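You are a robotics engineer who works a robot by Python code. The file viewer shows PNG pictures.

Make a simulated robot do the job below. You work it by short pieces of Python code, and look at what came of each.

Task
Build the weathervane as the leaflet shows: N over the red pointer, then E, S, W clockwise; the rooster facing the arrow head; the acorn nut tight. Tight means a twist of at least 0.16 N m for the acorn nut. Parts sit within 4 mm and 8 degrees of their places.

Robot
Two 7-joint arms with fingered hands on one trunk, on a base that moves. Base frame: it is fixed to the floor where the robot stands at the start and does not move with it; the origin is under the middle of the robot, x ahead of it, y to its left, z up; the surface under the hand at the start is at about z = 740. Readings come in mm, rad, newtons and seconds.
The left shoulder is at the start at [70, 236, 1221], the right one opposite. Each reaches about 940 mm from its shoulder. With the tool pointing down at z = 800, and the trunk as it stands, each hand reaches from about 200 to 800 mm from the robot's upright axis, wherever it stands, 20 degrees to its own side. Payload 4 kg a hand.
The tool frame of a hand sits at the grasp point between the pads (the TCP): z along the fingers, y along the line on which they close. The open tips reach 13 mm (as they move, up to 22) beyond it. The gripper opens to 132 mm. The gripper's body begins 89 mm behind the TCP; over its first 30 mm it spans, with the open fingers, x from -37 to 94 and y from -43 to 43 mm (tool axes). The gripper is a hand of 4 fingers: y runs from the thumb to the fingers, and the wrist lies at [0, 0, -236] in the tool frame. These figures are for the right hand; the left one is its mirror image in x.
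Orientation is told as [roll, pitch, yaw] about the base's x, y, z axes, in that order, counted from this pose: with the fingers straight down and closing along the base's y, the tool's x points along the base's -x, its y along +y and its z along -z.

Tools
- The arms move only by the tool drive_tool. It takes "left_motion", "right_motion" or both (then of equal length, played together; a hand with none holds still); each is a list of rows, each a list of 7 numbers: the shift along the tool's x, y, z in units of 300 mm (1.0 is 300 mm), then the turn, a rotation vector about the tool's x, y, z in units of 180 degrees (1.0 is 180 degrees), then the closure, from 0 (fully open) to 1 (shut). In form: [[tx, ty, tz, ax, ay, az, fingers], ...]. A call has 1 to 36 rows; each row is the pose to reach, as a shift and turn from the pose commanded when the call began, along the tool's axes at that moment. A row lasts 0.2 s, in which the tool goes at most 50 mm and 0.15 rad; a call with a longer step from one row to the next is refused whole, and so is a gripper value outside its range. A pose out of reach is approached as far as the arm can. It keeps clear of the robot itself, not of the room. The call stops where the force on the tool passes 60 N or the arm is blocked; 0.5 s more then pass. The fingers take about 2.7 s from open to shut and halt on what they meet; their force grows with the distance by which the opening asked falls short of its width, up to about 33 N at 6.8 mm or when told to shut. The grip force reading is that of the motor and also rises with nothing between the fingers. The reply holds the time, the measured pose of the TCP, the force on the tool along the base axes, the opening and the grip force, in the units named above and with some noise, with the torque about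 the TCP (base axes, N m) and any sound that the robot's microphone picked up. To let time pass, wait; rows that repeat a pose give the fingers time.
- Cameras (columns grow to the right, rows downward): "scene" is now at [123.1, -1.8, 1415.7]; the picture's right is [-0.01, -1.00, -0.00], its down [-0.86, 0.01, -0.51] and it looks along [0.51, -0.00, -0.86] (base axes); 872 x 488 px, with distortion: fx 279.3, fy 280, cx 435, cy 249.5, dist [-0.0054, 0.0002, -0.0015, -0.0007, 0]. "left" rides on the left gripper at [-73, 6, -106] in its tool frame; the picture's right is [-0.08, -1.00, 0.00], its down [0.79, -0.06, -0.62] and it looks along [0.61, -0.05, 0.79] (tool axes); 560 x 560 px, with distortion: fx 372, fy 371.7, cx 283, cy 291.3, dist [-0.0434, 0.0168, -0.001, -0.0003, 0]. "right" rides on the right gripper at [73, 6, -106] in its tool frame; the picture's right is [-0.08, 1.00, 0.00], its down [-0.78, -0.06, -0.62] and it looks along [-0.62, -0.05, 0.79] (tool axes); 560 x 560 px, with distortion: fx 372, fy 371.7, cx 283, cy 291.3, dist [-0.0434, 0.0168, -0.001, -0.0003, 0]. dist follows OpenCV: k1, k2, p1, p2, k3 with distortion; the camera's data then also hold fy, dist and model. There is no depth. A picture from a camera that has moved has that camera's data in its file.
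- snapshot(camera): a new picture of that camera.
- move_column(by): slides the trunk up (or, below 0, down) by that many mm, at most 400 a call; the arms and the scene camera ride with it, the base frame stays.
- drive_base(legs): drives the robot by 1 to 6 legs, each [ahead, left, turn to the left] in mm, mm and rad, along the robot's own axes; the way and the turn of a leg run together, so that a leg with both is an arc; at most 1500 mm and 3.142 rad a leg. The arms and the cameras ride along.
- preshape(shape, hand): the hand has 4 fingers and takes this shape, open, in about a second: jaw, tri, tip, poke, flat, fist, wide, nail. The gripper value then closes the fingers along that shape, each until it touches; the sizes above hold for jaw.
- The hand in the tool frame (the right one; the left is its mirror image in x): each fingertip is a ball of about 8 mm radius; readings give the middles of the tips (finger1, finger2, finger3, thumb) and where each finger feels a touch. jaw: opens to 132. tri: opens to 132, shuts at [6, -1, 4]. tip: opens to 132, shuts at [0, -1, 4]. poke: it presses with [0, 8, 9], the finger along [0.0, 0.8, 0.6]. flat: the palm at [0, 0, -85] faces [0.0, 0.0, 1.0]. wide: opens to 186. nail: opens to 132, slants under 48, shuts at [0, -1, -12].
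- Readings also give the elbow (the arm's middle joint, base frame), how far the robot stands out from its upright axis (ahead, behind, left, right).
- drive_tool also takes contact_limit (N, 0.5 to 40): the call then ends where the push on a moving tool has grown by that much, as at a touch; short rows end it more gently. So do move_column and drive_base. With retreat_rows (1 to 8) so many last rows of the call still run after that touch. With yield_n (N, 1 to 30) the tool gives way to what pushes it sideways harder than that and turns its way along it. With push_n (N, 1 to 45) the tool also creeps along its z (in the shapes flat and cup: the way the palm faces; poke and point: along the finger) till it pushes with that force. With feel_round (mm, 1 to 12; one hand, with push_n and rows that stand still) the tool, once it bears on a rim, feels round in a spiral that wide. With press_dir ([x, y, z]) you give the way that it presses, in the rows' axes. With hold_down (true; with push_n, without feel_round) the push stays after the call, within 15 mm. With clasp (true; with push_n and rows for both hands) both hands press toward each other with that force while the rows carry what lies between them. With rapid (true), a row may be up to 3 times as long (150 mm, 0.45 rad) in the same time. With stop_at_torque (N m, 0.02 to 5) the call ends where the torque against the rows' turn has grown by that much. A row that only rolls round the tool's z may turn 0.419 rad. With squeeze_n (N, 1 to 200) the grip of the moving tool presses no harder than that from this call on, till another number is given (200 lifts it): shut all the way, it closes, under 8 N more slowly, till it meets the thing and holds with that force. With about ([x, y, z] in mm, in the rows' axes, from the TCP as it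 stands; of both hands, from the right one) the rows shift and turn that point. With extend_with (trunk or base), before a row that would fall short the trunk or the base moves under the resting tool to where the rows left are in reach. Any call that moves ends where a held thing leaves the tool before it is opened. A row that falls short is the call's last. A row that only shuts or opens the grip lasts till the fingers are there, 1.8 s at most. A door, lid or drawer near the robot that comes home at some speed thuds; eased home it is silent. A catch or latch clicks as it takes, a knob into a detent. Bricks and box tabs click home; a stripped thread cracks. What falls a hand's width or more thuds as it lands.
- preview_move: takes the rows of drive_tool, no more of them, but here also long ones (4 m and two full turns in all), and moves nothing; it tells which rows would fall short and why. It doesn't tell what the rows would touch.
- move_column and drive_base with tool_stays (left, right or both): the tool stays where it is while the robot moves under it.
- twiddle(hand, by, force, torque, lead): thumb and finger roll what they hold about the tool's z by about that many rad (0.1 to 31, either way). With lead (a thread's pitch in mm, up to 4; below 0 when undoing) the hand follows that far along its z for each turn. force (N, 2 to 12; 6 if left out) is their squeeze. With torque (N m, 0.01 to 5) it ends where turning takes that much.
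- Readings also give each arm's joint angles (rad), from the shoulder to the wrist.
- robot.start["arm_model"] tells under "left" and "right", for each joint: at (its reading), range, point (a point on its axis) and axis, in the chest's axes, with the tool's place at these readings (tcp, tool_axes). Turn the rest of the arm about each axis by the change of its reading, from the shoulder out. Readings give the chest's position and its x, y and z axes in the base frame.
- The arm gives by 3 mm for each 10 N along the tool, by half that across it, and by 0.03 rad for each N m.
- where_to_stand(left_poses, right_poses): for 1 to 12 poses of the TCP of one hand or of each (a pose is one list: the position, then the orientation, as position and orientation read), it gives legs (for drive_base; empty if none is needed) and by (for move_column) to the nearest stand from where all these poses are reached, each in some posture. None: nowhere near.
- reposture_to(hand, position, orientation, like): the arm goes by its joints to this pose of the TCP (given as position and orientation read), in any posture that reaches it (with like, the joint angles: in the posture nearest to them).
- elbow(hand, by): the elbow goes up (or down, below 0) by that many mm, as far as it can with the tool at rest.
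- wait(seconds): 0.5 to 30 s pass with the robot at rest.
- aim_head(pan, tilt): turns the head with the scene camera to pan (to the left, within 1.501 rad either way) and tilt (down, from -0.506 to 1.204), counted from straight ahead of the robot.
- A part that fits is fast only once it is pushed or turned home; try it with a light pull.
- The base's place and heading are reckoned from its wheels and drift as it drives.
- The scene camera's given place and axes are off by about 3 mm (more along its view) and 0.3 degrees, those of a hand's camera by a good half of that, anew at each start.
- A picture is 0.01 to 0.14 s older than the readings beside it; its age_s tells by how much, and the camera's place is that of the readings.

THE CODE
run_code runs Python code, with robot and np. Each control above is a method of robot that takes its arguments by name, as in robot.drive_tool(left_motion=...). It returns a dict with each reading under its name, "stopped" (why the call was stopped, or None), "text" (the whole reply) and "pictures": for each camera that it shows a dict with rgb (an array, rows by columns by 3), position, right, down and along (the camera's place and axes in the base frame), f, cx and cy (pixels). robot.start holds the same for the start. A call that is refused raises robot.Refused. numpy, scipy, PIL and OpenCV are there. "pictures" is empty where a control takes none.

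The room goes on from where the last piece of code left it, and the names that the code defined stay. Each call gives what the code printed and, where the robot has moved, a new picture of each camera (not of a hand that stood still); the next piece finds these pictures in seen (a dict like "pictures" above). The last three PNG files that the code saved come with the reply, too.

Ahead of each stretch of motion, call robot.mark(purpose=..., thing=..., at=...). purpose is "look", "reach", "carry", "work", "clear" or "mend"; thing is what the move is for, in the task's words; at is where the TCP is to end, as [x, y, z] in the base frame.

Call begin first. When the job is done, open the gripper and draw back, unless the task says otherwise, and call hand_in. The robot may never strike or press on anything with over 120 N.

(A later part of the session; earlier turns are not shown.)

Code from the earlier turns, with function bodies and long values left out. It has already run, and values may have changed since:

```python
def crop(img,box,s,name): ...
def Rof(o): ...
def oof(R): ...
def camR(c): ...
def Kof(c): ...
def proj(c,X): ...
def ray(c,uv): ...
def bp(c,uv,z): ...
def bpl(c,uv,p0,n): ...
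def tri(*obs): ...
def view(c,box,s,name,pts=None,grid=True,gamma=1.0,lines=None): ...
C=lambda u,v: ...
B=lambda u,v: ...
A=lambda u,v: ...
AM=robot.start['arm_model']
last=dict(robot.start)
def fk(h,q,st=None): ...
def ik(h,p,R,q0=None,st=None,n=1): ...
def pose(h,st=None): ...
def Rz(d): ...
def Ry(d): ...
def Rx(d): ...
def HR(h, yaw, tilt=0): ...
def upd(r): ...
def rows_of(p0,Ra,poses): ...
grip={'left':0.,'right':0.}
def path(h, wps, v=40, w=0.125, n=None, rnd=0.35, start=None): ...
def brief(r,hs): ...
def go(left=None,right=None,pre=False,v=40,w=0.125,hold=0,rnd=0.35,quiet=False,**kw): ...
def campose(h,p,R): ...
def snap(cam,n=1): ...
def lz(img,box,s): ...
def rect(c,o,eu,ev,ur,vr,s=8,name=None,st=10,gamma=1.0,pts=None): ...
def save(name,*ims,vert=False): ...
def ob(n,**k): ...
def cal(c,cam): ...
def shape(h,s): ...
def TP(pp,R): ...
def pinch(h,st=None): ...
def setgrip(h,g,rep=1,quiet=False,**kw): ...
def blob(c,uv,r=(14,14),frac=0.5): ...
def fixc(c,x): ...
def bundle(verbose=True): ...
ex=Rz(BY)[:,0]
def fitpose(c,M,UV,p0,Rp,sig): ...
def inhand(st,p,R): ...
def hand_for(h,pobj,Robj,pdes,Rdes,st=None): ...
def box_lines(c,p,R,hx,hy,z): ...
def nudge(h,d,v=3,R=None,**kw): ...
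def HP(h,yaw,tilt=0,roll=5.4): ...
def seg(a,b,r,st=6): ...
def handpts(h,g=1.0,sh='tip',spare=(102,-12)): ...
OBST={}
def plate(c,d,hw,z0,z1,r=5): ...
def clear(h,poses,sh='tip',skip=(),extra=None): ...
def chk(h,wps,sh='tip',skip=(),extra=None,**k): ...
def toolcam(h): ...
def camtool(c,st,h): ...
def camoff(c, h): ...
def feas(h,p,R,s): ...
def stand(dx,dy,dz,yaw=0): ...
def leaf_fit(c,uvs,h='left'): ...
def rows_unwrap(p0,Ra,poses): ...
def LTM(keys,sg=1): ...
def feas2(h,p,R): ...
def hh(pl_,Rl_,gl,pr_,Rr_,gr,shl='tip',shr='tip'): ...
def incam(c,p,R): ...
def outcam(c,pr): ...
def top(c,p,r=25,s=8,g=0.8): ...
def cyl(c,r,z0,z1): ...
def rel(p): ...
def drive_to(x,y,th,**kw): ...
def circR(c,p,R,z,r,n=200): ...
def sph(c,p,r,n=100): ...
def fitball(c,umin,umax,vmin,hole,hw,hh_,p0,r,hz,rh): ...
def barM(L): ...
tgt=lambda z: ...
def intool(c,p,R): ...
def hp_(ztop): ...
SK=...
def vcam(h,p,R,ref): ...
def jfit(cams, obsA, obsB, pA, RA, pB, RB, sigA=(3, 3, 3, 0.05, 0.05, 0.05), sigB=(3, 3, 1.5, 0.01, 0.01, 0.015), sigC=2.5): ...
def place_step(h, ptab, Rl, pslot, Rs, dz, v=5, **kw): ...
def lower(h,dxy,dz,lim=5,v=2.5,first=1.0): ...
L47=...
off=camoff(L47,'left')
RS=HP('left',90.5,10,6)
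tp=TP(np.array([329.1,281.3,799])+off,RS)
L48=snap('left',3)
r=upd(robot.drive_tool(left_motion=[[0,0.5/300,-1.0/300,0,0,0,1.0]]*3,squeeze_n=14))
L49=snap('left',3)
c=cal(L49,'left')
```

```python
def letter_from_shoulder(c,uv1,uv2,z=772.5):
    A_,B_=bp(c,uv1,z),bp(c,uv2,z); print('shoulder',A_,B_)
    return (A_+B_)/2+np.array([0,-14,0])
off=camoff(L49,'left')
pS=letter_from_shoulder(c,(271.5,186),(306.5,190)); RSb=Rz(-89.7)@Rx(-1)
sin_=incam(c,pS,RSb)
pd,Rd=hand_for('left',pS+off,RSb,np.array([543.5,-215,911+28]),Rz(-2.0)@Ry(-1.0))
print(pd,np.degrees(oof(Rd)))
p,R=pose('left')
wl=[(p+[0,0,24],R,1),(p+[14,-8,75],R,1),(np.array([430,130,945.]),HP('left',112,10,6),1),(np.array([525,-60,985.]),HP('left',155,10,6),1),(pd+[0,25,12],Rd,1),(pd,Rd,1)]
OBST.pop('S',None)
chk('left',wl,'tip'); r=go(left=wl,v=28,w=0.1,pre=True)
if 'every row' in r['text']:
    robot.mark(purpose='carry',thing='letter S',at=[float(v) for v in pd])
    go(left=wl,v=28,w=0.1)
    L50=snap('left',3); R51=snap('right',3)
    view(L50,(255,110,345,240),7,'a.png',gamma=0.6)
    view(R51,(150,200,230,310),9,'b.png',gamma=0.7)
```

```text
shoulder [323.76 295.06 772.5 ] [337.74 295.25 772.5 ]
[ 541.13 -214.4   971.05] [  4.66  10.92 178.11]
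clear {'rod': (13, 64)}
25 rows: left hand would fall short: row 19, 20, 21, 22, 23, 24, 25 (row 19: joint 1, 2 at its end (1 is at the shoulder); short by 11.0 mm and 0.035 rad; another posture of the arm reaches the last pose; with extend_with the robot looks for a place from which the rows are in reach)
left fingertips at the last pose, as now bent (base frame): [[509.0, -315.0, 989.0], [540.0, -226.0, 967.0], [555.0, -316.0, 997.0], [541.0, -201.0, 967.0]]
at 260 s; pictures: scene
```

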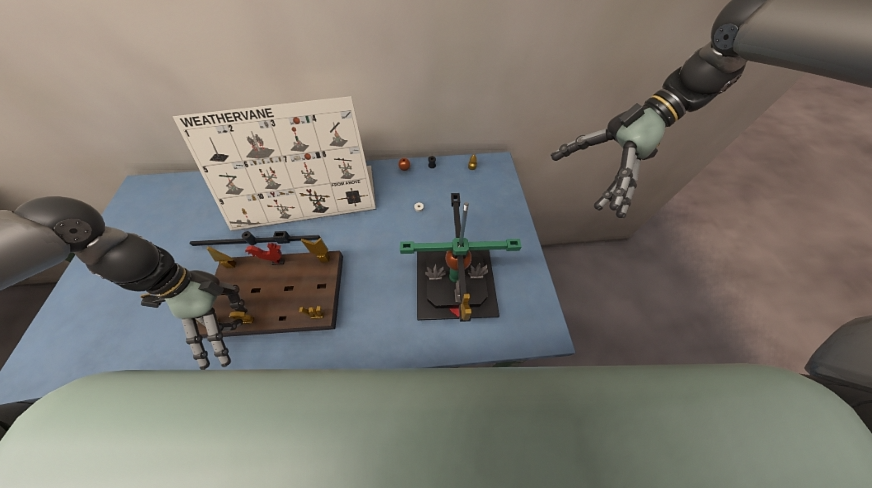

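```python
print(np.array(AM['left']['range']))
qq=np.array(last['left_joint angles'])
for w_ in wl:
    qq,e=ik('left',w_[0],w_[1],qq); print(np.round(w_[0]),qq,round(e,1), np.round(fk('left',qq,last)[2]) if False else '')
def tryp(wl,**k):
    r=robot.preview_move(left_motion=rows_of(*pose('left'),path('left',wl,k.get('v',28),k.get('w',0.1)))); print(r['text'].split('\n')[0][:260]); return r
for mid in ([(np.array([400,110,935.]),HP('left',112,10,6),1),(np.array([480,-70,975.]),HP('left',150,10,6),1)],
            [(np.array([430,130,900.]),HP('left',130,14,6),1),(np.array([520,-60,950.]),HP('left',170,14,6),1)],
            [(np.array([430,130,930.]),HP('left',95,10,6),1),(np.array([530,-60,975.]),HP('left',120,10,6),1)],
            [(np.array([385,90,930.]),HP('left',105,10,6),1),(np.array([420,-40,985.]),HP('left',135,8,6),1),(np.array([510,-120,985.]),HP('left',165,8,6),1)]):
    tryp(wl[:2]+mid+wl[-2:])
```

```text
[[-1.15  2.97]
 [-0.4   2.57]
 [-2.57  2.57]
 [ 0.03  2.51]
 [-1.47  1.47]
 [-2.01  2.01]
 [-3.    3.  ]]
[329. 284. 828.] [-0.07  1.74 -0.36  2.1  -1.11  0.14 -1.02] 0.1 
[343. 276. 879.] [-0.19  2.01 -0.27  2.16 -0.92  0.31 -0.89] 0.0 
[430. 130. 945.] [-0.63  2.19  0.47  2.18 -0.91  0.38 -0.08] 0.0 
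[525. -60. 985.] [-1.13  2.57  1.21  1.9  -1.15  0.23  0.96] 0.1 
[ 541. -189.  983.] [-1.15  2.57  1.22  2.   -0.9   0.05  1.46] 82.6 
[ 541. -214.  971.] [-1.15  2.57  1.18  2.01 -0.8   0.03  1.46] 99.6 
left hand would fall short: row 18, 19, 20, 21, 22, 23, 24 (row 18: joint 1, 2 at its end (1 is at the shoulder); short by 9.0 mm and 0.035 rad; another posture of the arm reaches the last pose; with extend_with the robot looks for a place from which the rows 
every row is in reach
left hand would fall short: row 19, 20, 21, 22, 23, 24, 25, 26, 27, 28, 29, 30 (row 19: joint 1, 2 at its end (1 is at the shoulder); short by 16.0 mm and 0.087 rad; another posture of the arm reaches the last pose; with extend_with the robot looks for a place
left hand would fall short: row 19, 20, 21, 22, 23, 24, 25, 26 (row 19: joint 1, 2 at its end (1 is at the shoulder); short by 4.0 mm and 0.017 rad; another posture of the arm reaches the last pose; with extend_with the robot looks for a place from which the r
at 260 s; pictures: scene
```

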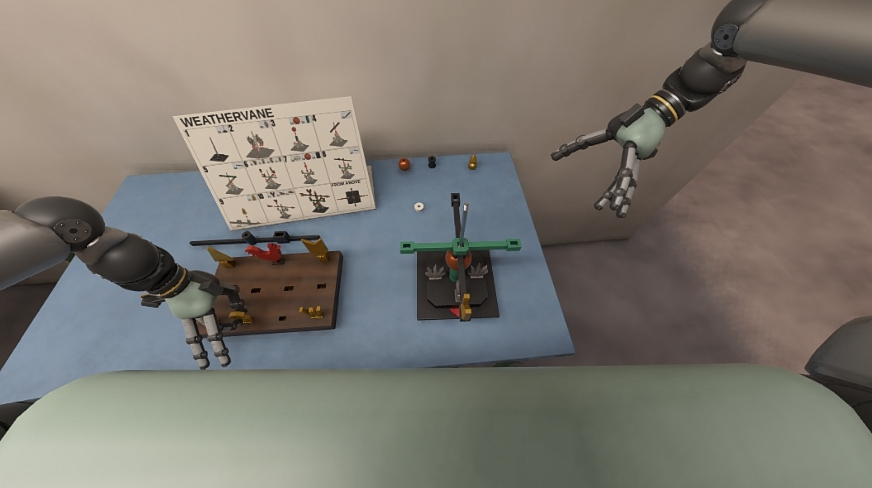

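```python
def mk(dz=0,dt=0):
    return [(p+[0,0,23],R,1),(p+[22,-35,45+dz],HP('left',98,12+dt,6),1),(np.array([415,120,895.+dz]),HP('left',130,14+dt,6),1),(np.array([515,-60,955.+dz]),HP('left',168,12+dt,6),1),(pd+[2,35,10],Rd,1),(pd,Rd,1)]
ok=[('every row' in tryp(mk(dz,dt))['text']) for dz,dt in((0,0),(10,0),(-8,0),(0,-3),(10,-3))]
wl=mk(); ex_=np.array([[0,0,34+z,9] for z in(0,8)],float)
chk('left',wl,'tip',extra=ex_)
if all(ok):
    robot.mark(purpose='carry',thing='letter S',at=[float(v) for v in pd])
    go(left=wl,v=28,w=0.1)
    L50=snap('left',3); R51=snap('right',3)
    view(L50,(255,110,345,240),7,'a.png',gamma=0.6)
    view(R51,(150,200,230,310),9,'b.png',gamma=0.7)
```

```text
every row is in reach
every row is in reach
every row is in reach
every row is in reach
every row is in reach
clear {'table': (18, 0), 'rod': (13, 61), 'barB': (12, 61), 'barG': (18, 38)}
left p [ 539.  -216.2  970.8] o [  4.98  11.   177.56] F [0.1, 0.2, -0.3] T [-0.01, -0.01, -0.02] w 7.2 g 14.2 q [ 1.96  0.11 -1.89  1.62 -1.18  0.18  1.54]
  | left_touch: [-, [-0.1, 4.4, 3.5], -, [-0.6, -5.5, 2.6]]
  | left joints allow a turn about the tool's z of: [4.887, -1.571]
at 266 s; pictures: scene, left, a.png, b.png
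```

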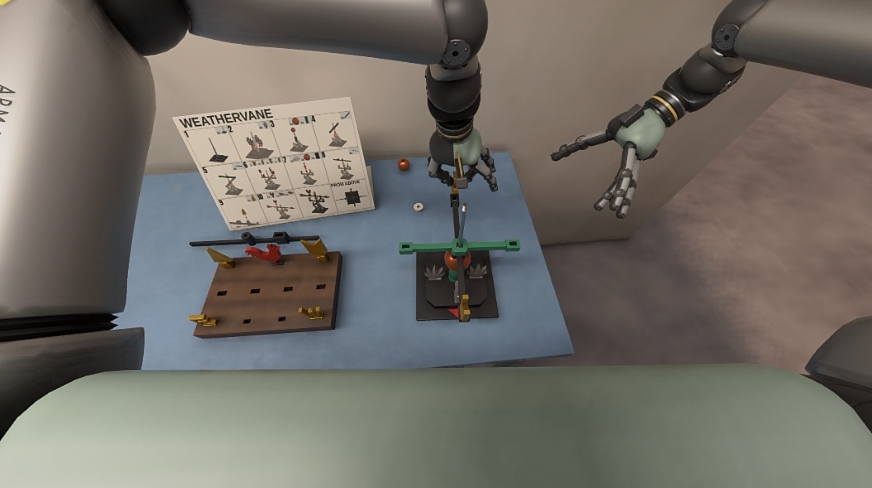

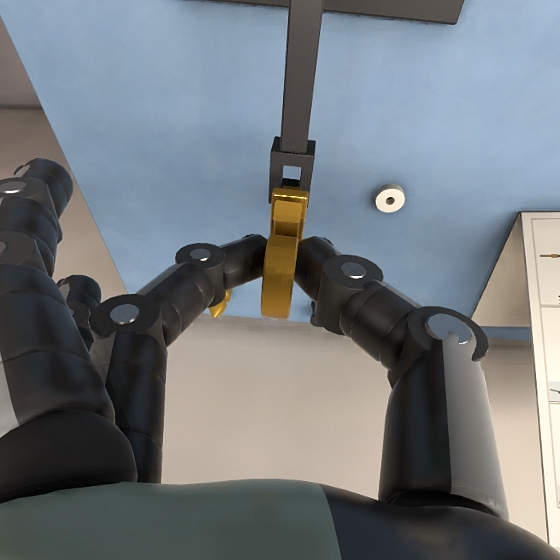

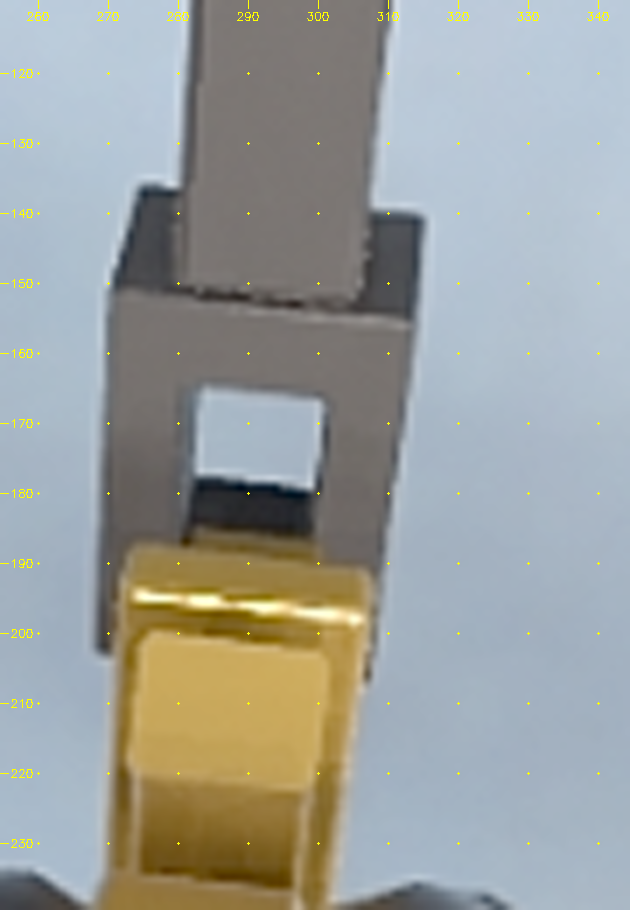

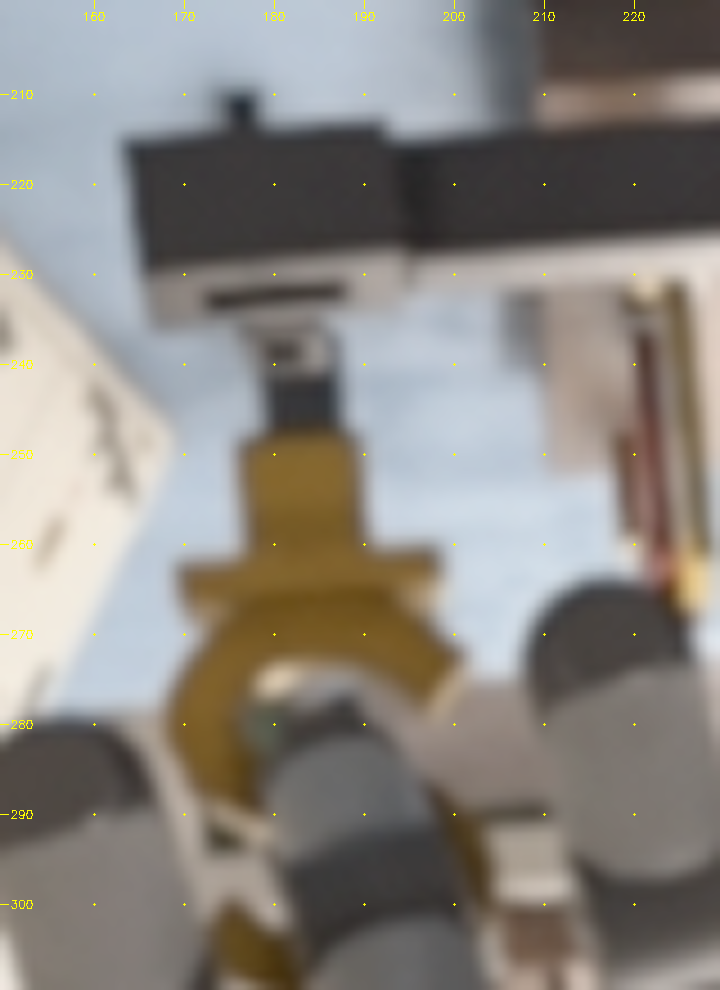

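```python
c=cal(L50,'left'); cr=cal(R51,'right')
view(L50,(240,170,330,330),5,'a.png',gamma=0.6)
q=outcam(c,sin_)
oA=[(0,(-7,-3.9,-14),(281.7,184.7)),(0,(-7,3.9,-14),(300.3,186.3)),(0,(-14.3,-7,0),(272.7,187.5)),(0,(-14.3,7,0),(307.8,190.7)),
    (1,(7,-3.9,-14),(176.2,248.5)),(1,(-7,-3.9,-14),(189.3,247.3)),(1,(14.3,-7,0),(169,262.3)),(1,(-14.3,-7,0),(198.5,260))]
oB=[(0,(-14,-10,0),(270.5,150.5)),(0,(-14,10,0),(313.7,155)),(0,(-14,-10,-16),(274.5,136)),(0,(-14,10,-16),(315.3,140.3)),(0,(-7.5,-4.6,0),(281,164.3)),(0,(-7.5,4.6,0),(301.7,166.3)),(0,(14,-10,0),(268.3,203)),(0,(14,10,0),(307.7,207)),
    (1,(14,-10,0),(165.3,229.7)),(1,(-14,-10,0),(193.8,227)),(1,(14,-10,-16),(163.2,215.3)),(1,(-14,-10,-16),(192.2,213)),(1,(14,10,0),(166.3,236)),(1,(-14,10,0),(194,233.3))]
a,Ra,b,Rb=jfit([c,cr],oA,oB,q[0],q[1],np.array([543.5,-215,911]),Rz(-2)@Ry(-1.8),sigA=(3,3,3,.02,.03,.02),sigC=4)
print((a-14*Ra[:,2]-b)@Rb)
```

```text
res [[0.4, 0.0], [-0.3, 0.1], [-0.2, -0.1], [0.1, 0.0], [-0.7, -0.0], [0.7, 0.2], [-0.1, -0.1], [0.3, -0.1], [-0.0, -0.1], [0.4, -0.0], [-0.1, -0.4], [0.0, -0.5], [0.4, 0.5], [-0.7, 0.6], [0.1, -0.2], [-0.2, 0.0], [-0.4, 0.5], [0.3, 0.5], [-0.3, -0.7], [-0.2, -0.9], [0.3, 0.3], [0.3, 0.4]]
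A [ 541.77 -215.3   940.62] [-1.36 -0.59 -2.08] B [ 543.21 -217.1   909.28] [-0.14 -2.59 -2.08] camshift [array([ 1.17, 13.73, -1.73])]
[-0.58  1.37 17.39]
at 266 s; pictures: a.png
```

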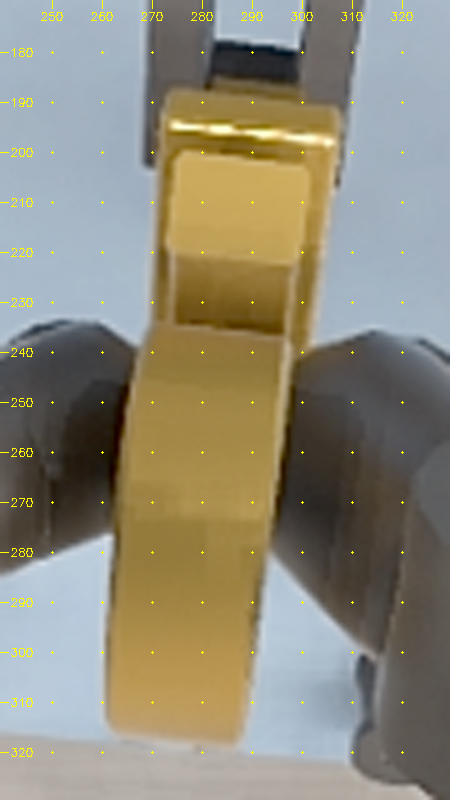

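```python
robot.mark(purpose='carry',thing='letter S',at=[541.,-217.,938.])
place_step('left',a-14*Ra[:,2],Ra,b,Rz(-2.1)@Ry(-1.2)@Rx(-0.2),3.5)
L51=snap('left',3); R52=snap('right',3)
view(L51,(255,125,345,230),8,'a.png',gamma=0.6)
view(R52,(150,205,210,265),13,'b.png',gamma=0.7)
```

```text
step [  0.74  -2.33 -13.9 ] [ 1.14 -0.65 -0.  ]
left p [ 542.9 -216.6  957.8] o [  3.84  11.46 177.5 ] F [0.0, -0.1, -0.7] T [-0.01, -0.02, -0.03] w 7.2 g 14.4 q [ 1.94  0.09 -1.9   1.6  -1.18  0.16  1.54]
  | left_touch: [-, [0.6, 4.3, 4.3], -, [-0.5, -6.6, 2.8]]
  | left joints allow a turn about the tool's z of: [4.887, -1.571]
at 267 s; pictures: scene, left, a.png, b.png
```

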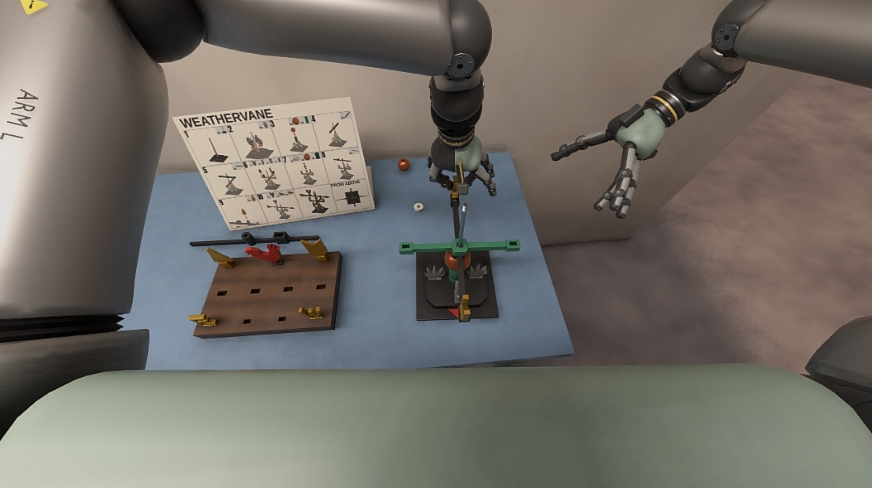

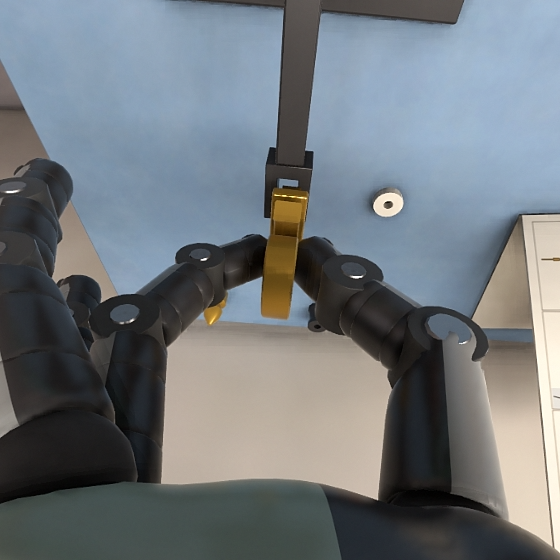

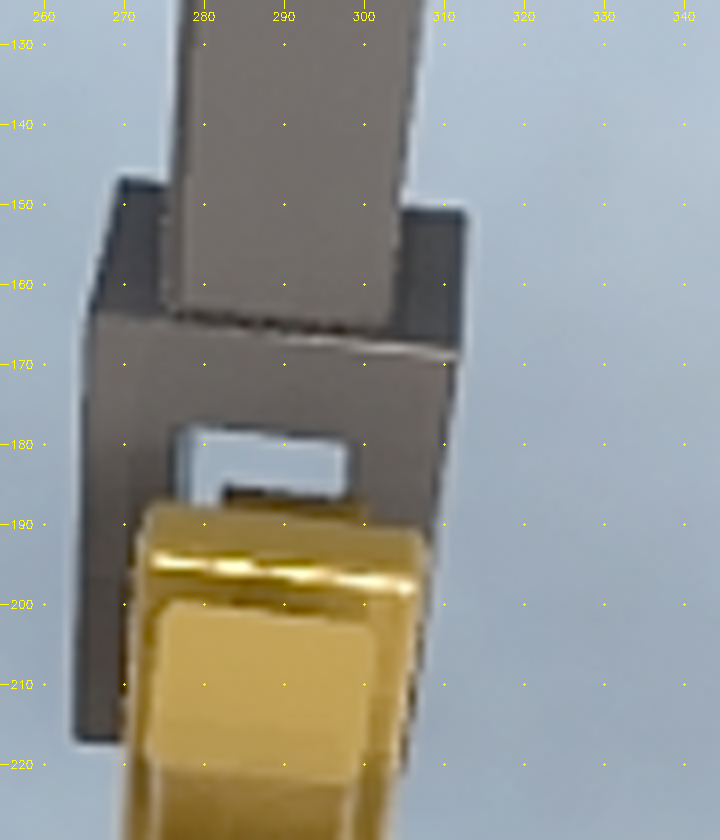

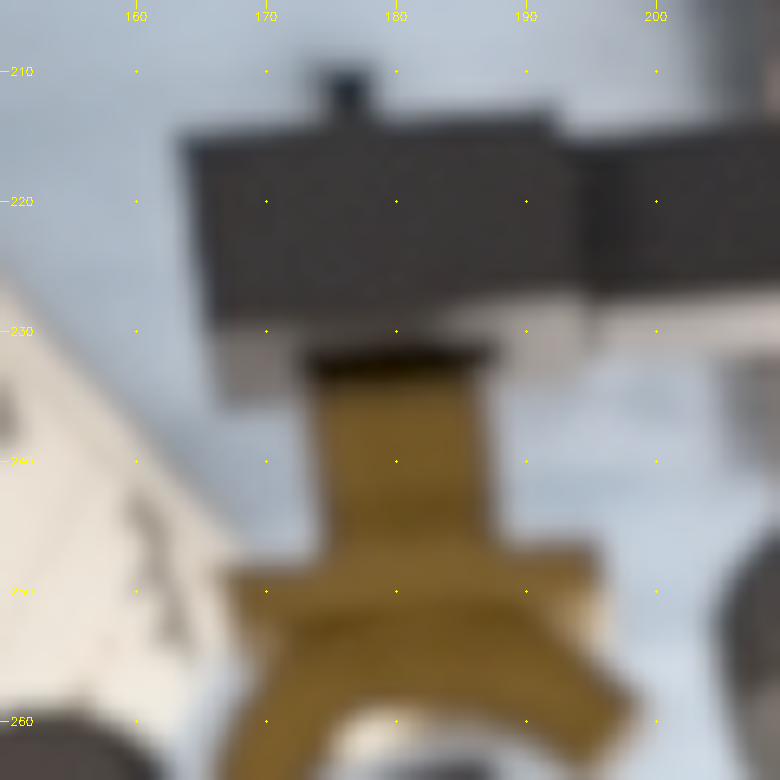

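```python
nudge('left',[-0.5,-1.9,-1.2],v=2)
L52=snap('left',3); R53=snap('right',3)
a_=view(L52,(260,150,325,215),9,None,gamma=0.6)
b_=view(R53,(158,210,203,255),13,None,gamma=0.7); save('a.png',a_,b_)
```

```text
left p [ 539.9 -219.5  957.5] o [  3.84  11.46 177.5 ] F [0.5, 0.2, -1.1] T [-0.01, -0.01, -0.01] w 7.2 g 13.8 q [ 1.94  0.08 -1.9   1.59 -1.18  0.15  1.54]
  | left_touch: [-, [0.1, 3.1, 3.5], -, [-0.3, -6.7, 2.9]]
  | left joints allow a turn about the tool's z of: [4.887, -1.571]
at 268 s; pictures: scene, a.png
```

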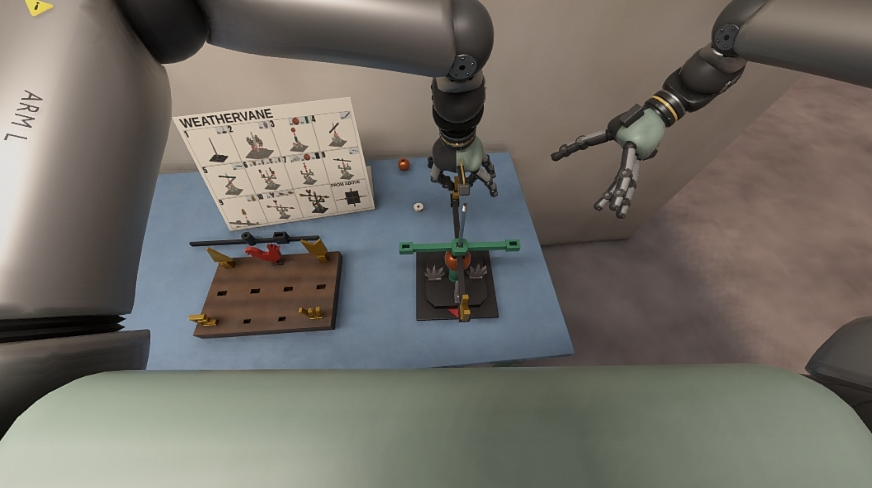

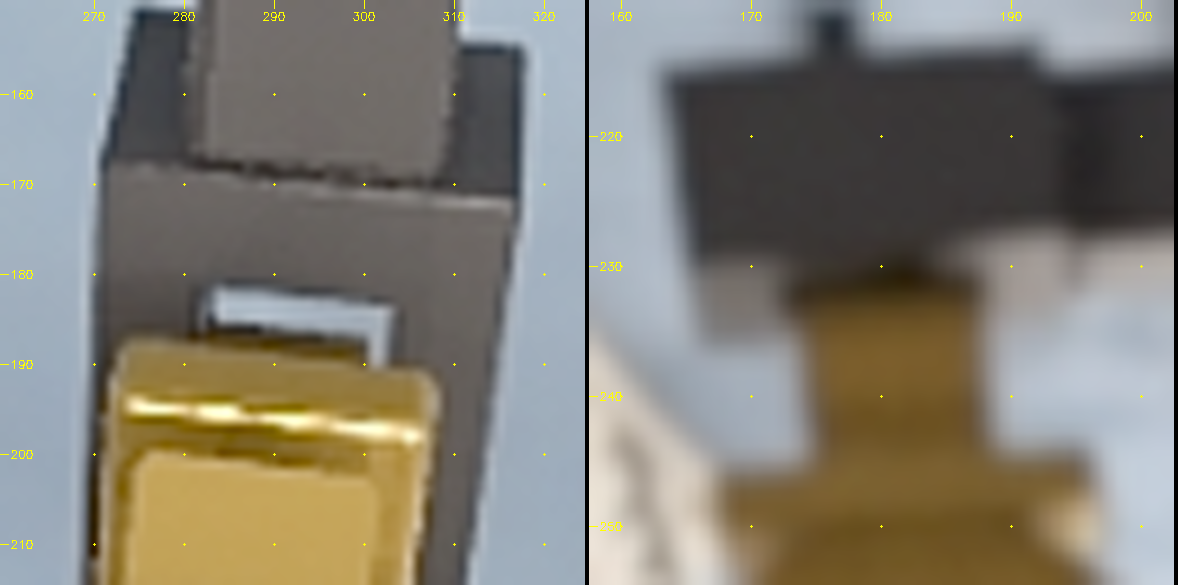

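```python
lower('left',[0.0,0.1],20.5)
L53=snap('left',3); R54=snap('right',3)
view(R54,(150,170,460,290),4,'b.png',gamma=0.7)
view(R54,(150,195,210,265),12,'a.png',gamma=0.7)
```

```text
left p [ 540.7 -218.3  936.2] o [  3.84  11.57 177.5 ] F [1.2, 0.7, 0.8] T [-0.05, 0.0, 0.02] w 7.2 g 14.6 q [ 1.9   0.07 -1.92  1.59 -1.16  0.12  1.54]
  | left_touch: [-, [0.1, 4.1, 4.8], -, [0.3, -6.4, 2.7]]
  | left joints allow a turn about the tool's z of: [4.887, -1.571]
at 270 s; pictures: scene, left, b.png, a.png
```

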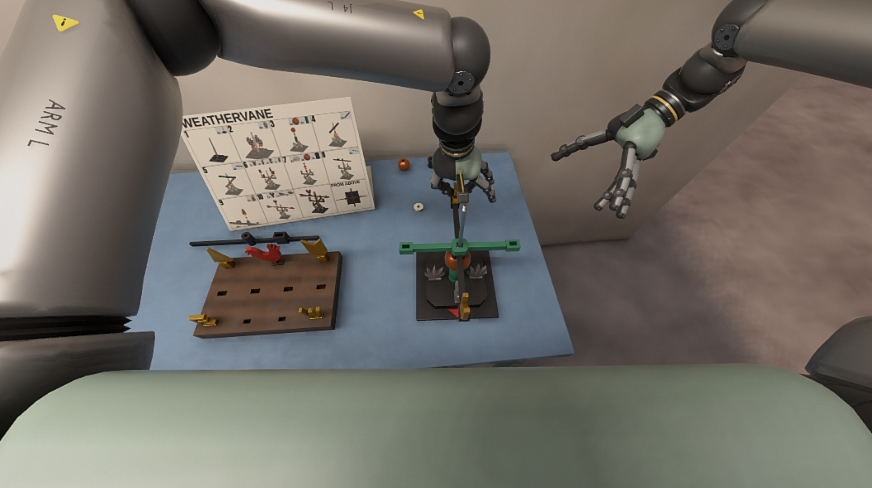

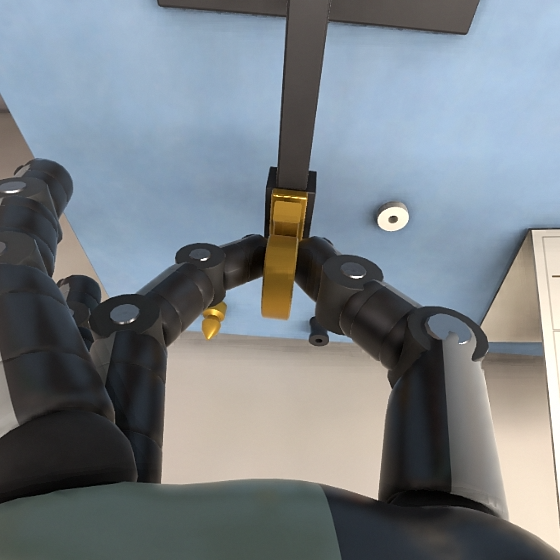

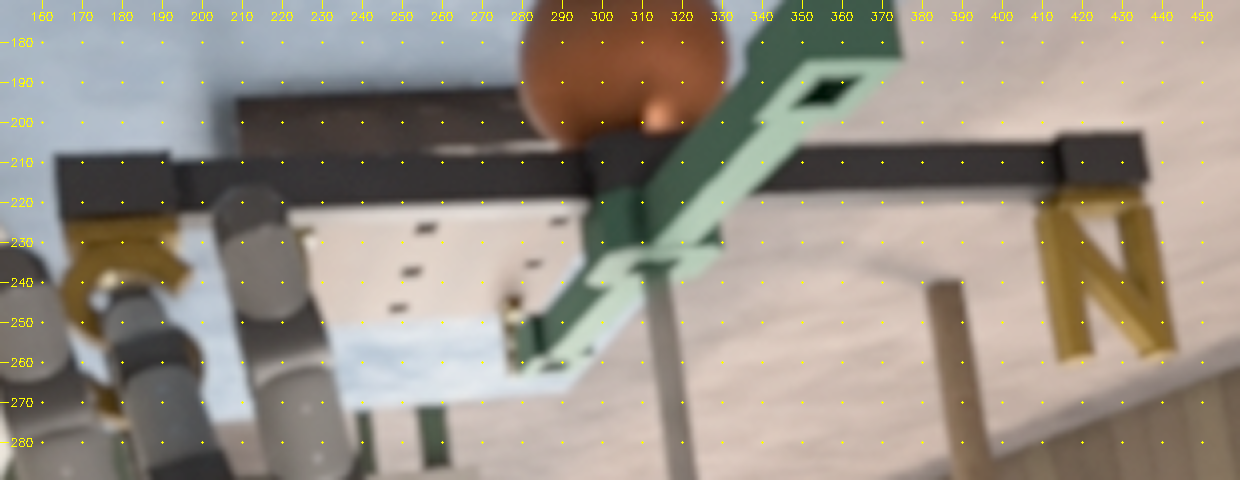

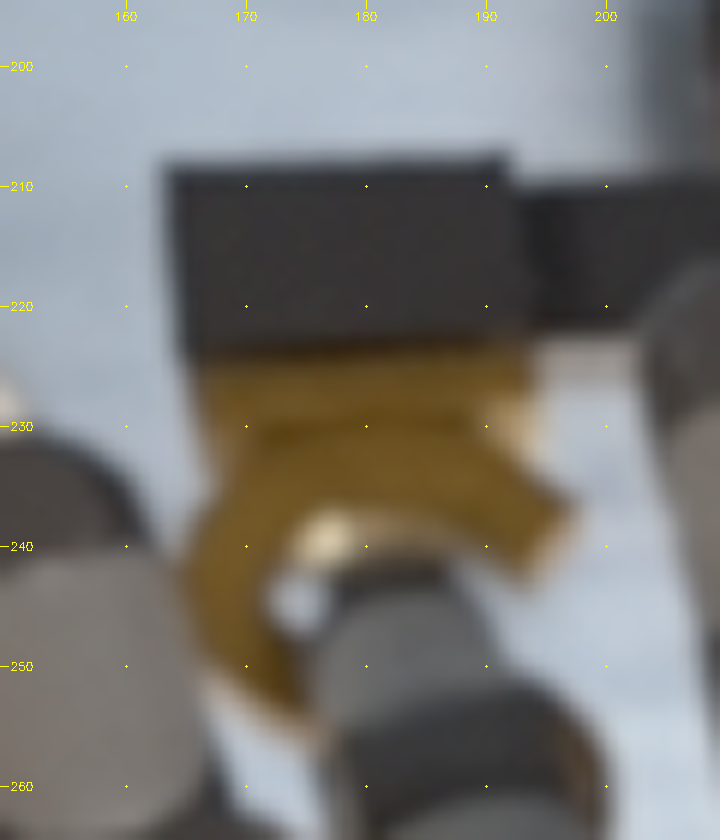

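```python
OBST['Sp']=np.array([np.r_[SK['S'][:2]+ex[:2]*s,z,5] for s in np.arange(-13,14,4) for z in np.arange(910,953,5)])
robot.mark(purpose='clear',thing='letter S',at=[545,-210,990])
setgrip('left',0.8,1,quiet=True)
p,R=pose('left')
RW=HP('left',90.3,2,5.4)
wl=[(p+[4,0,46],R,0.8),(np.array([520,-70,980.]),HP('left',158,9,5),0.8),(np.array([400,85,915.]),HP('left',105,4,5),0.8),(TP([335,120,872],RW),RW,0.8),(TP([329.8,121.3,850],RW),RW,0.8)]
chk('left',wl,'tip'); r=go(left=wl,v=40,w=0.125,pre=True)
RWp=HP('left',88,2,5)
w2=[(TP([329.8,121.3,806],RW),RW,0.8),(np.array([335,118,850.]),RW,1),(np.array([440,0,990.]),RW,1),(np.array([470,-190,1092.]),RWp,1),(np.array([450,-320,1085.]),RWp,1),(np.array([404,-321,1020.]),RWp,1),(np.array([404,-321,955.]),RWp,1)]
ps=path('left',wl+w2,120,0.3,rnd=0.2)
r2=robot.preview_move(left_motion=rows_of(*pose('left'),ps)); print(r2['text'])
print(clear('left',path('left',wl+w2,10,0.04),'tip',skip=('W',)))
```

```text
clear {'rod': (11, 0), 'W': (23, 55), 'barB': (22, 0), 'Sp': (6, 0)}
17 rows: every row is in reach
left fingertips at the last pose, as now bent (base frame): [[230.0, 143.0, 873.0], [307.0, 120.0, 853.0], [230.0, 97.0, 875.0], [351.0, 121.0, 851.0]]
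every row is in reach
left fingertips at the last pose, as now bent (base frame): [[307.0, -295.0, 972.0], [382.0, -321.0, 952.0], [305.0, -341.0, 974.0], [426.0, -323.0, 951.0]]
{'rod': (4, 133), 'barB': (22, 0), 'barG': (16, 133), 'Sp': (6, 0)}
at 272 s; pictures: scene, left
```

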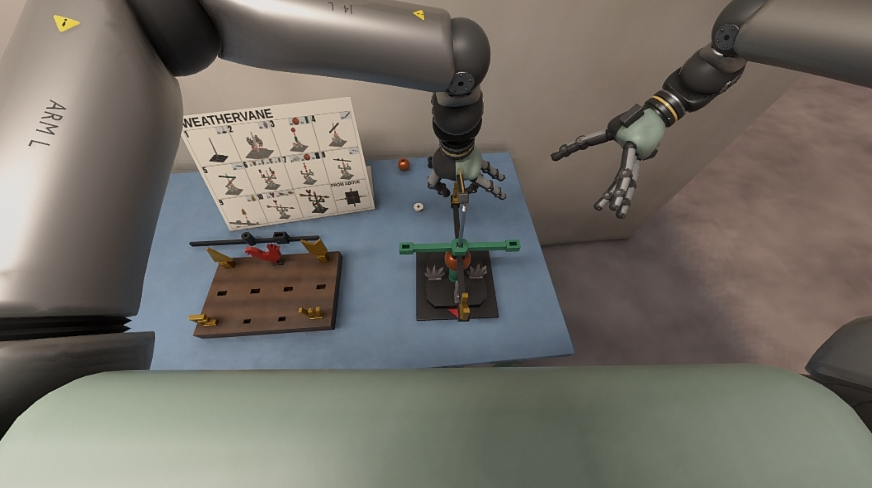

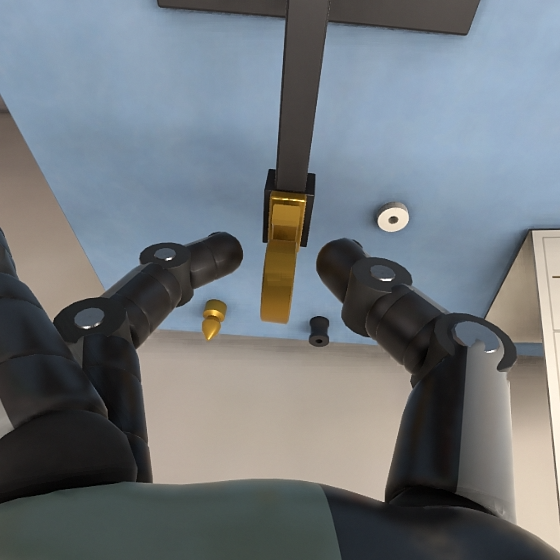

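```python
RW=HP('left',90.3,0.5,5.4)
wl=wl[:3]+[(TP([335,120,872],RW),RW,0.8),(TP([329.8,121.3,850],RW),RW,0.8)]
robot.mark(purpose='reach',thing='letter W',at=[float(v) for v in wl[-1][0]])
go(left=wl,v=40,w=0.125)
L54=snap('left',3); c=cal(L54,'left'); R55=snap('right',3)
view(L54,(240,130,340,310),5,'a.png',pts=proj(c,[[329.8,135.6,772.5],[329.8,121.3,815],[329.8,143,820],[329.8,99.5,820]]))
view(R55,(150,170,460,290),4,'b.png',gamma=0.7)
```

```text
left p [330.3 121.1 856.3] o [ 5.21  0.29 90.41] F [-0.6, 0.0, 0.7] T [-0.01, 0.0, 0.0] w 29.4 g 0.0 q [ 1.99  1.05 -2.27  2.43 -1.21 -0.02 -0.21]
  | left joints allow a turn about the tool's z of: [2.793, -3.142]
at 276 s; pictures: scene, left, a.png, b.png
```

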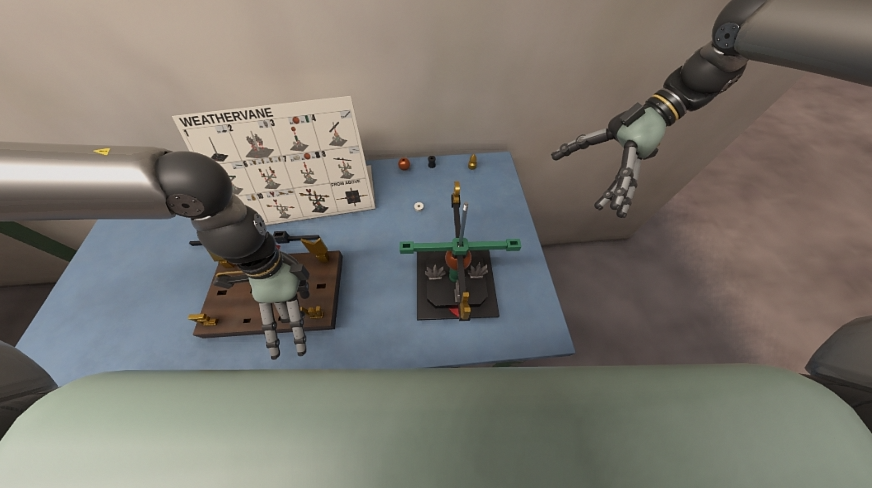

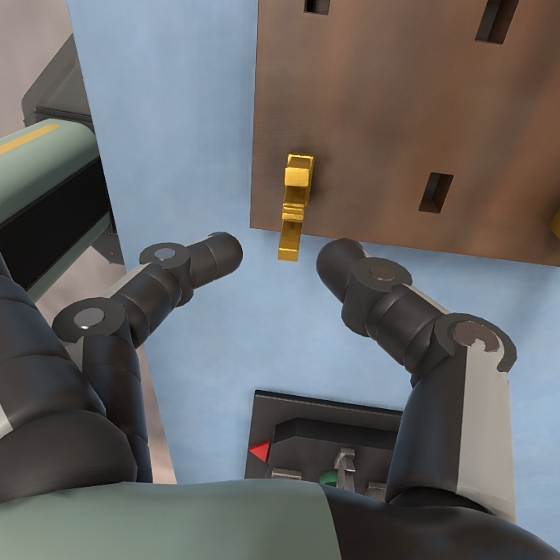

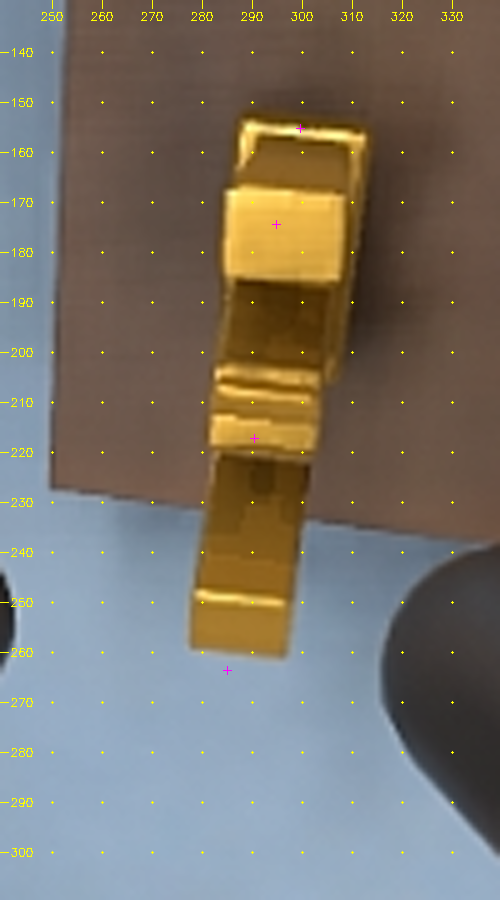

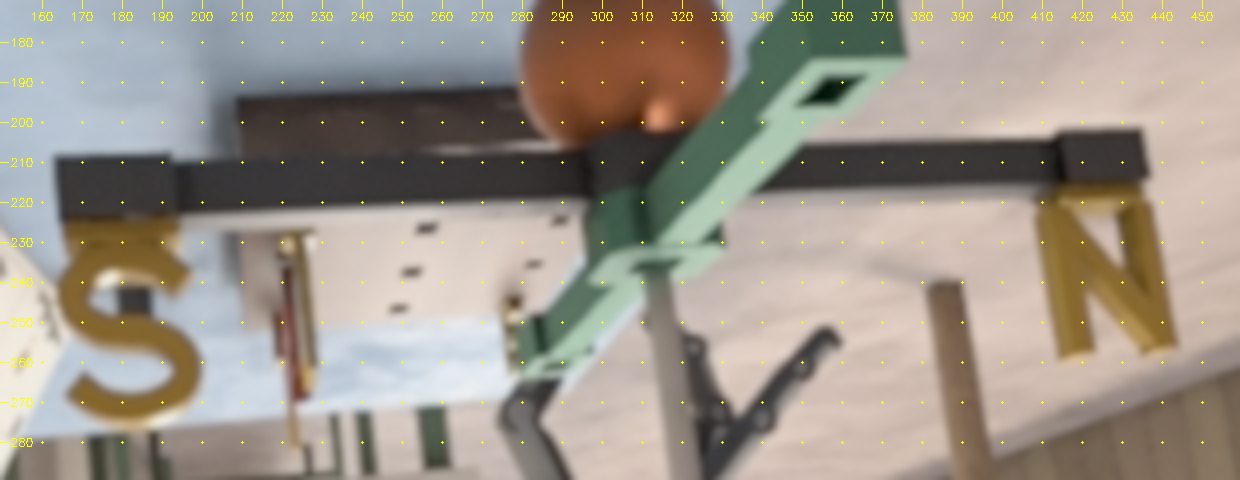

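```python
off=camoff(L54,'left'); print(off)
print([bp(c,uv,820) for uv in [(284.7,167),(308.7,168),(277.5,259),(297,261)]],[bp(c,uv,815) for uv in [(283,203),(302,221)]])
pW=letter_from_shoulder(c,(288,153),(313.5,155.5))
RW=HP('left',90.6,0.5,5.4)
tp=TP(np.array([330.4,123.0,806])+off,RW)
robot.mark(purpose='reach',thing='letter W',at=[float(v) for v in tp])
go(left=[(tp+[0,0,22],RW,0.8),(tp,RW,0.82)],v=18)
L55=snap('left',3); c=cal(L55,'left')
print(pinch('left')-camoff(L55,'left'),camoff(L55,'left'))
view(L55,(220,170,340,390),4,'a.png',pts=proj(c,[[323.4,136.5,772.5],[337.4,136.5,772.5],pinch('left')-camoff(L55,'left')]))
```

```text
[ 0.83 -0.45  0.74]
[array([325.5 , 145.52, 820.  ]), array([335.05, 146.27, 820.  ]), array([326.02, 101.56, 820.  ]), array([335.23, 101.8 , 820.  ])] [array([325.88, 127.73, 815.  ]), array([335.16, 120.17, 815.  ])]
shoulder [323.76 136.01 772.5 ] [336.98 136.28 772.5 ]
left p [329.1 122.2 810.1] o [ 5.5   0.74 90.7 ] F [0.0, 0.0, 0.0] T [0.0, 0.04, -0.04] w 21.7 g 0.0 q [ 1.76  1.05 -2.21  2.34 -1.17 -0.15 -0.29]
  | left joints allow a turn about the tool's z of: [2.618, -3.316]
[330.83 121.03 806.66] [-1.82  1.12 -0.07]
at 278 s; pictures: scene, left, a.png
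```

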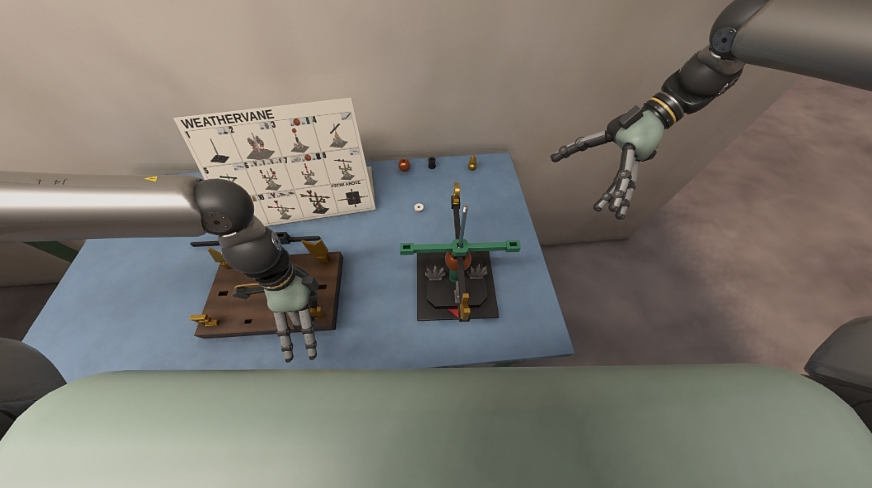

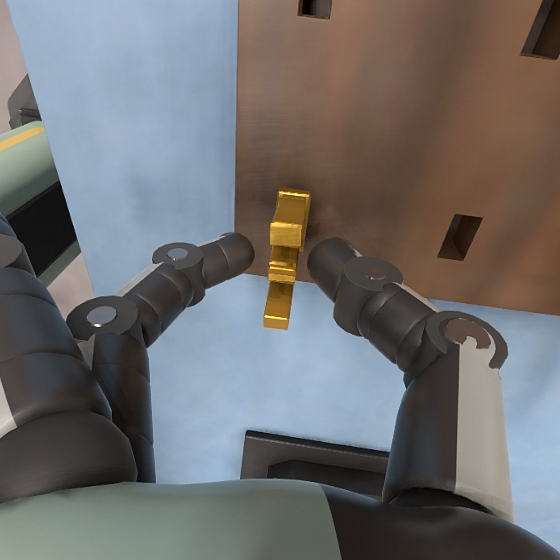

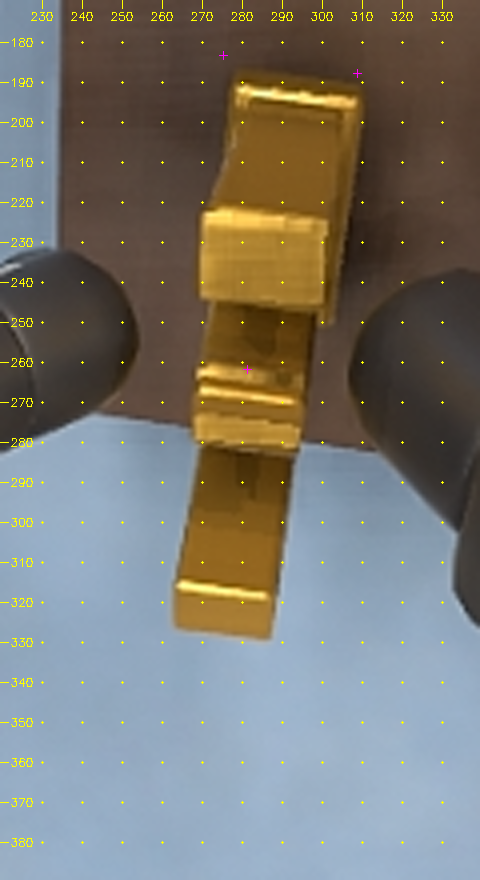

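```python
print([bp(c,uv,820) for uv in [(270,221.5),(301.5,224.5),(263,326.5),(287,329.5)]],[bp(c,uv,815) for uv in [(269,261),(294,282.5)]])
setgrip('left',1.0,4,squeeze_n=14)
L56=snap('left',3); c=cal(L56,'left')
print(pinch('left')-camoff(L56,'left'),camoff(L56,'left'))
view(L56,(230,170,330,350),5,'a.png')
```

```text
[array([326.66, 144.16, 820.  ]), array([336.25, 144.55, 820.  ]), array([327.17,  99.78, 820.  ]), array([336.3 ,  99.94, 820.  ])] [array([326.95, 126.34, 815.  ]), array([336.48, 118.61, 815.  ])]
left p [329.  122.3 810.2] o [ 5.5   0.74 90.7 ] F [-0.3, 0.0, 0.3] T [0.05, 0.0, 0.06] w 6.1 g 13.7 q [ 1.76  1.05 -2.21  2.34 -1.17 -0.15 -0.29]
  | left_touch: [-, [0.0, 5.1, 3.9], -, [-0.5, -5.6, 4.1]]
  | left joints allow a turn about the tool's z of: [2.618, -3.316]
[[-23.0, 85.3, 1.0], [-0.1, 10.3, 4.5], [22.7, 88.0, -0.7], [-0.2, -13.1, 2.8]]
[331.86 121.3  806.5 ] [-1.82  1.12 -0.07]
at 280 s; pictures: scene, left, a.png
```

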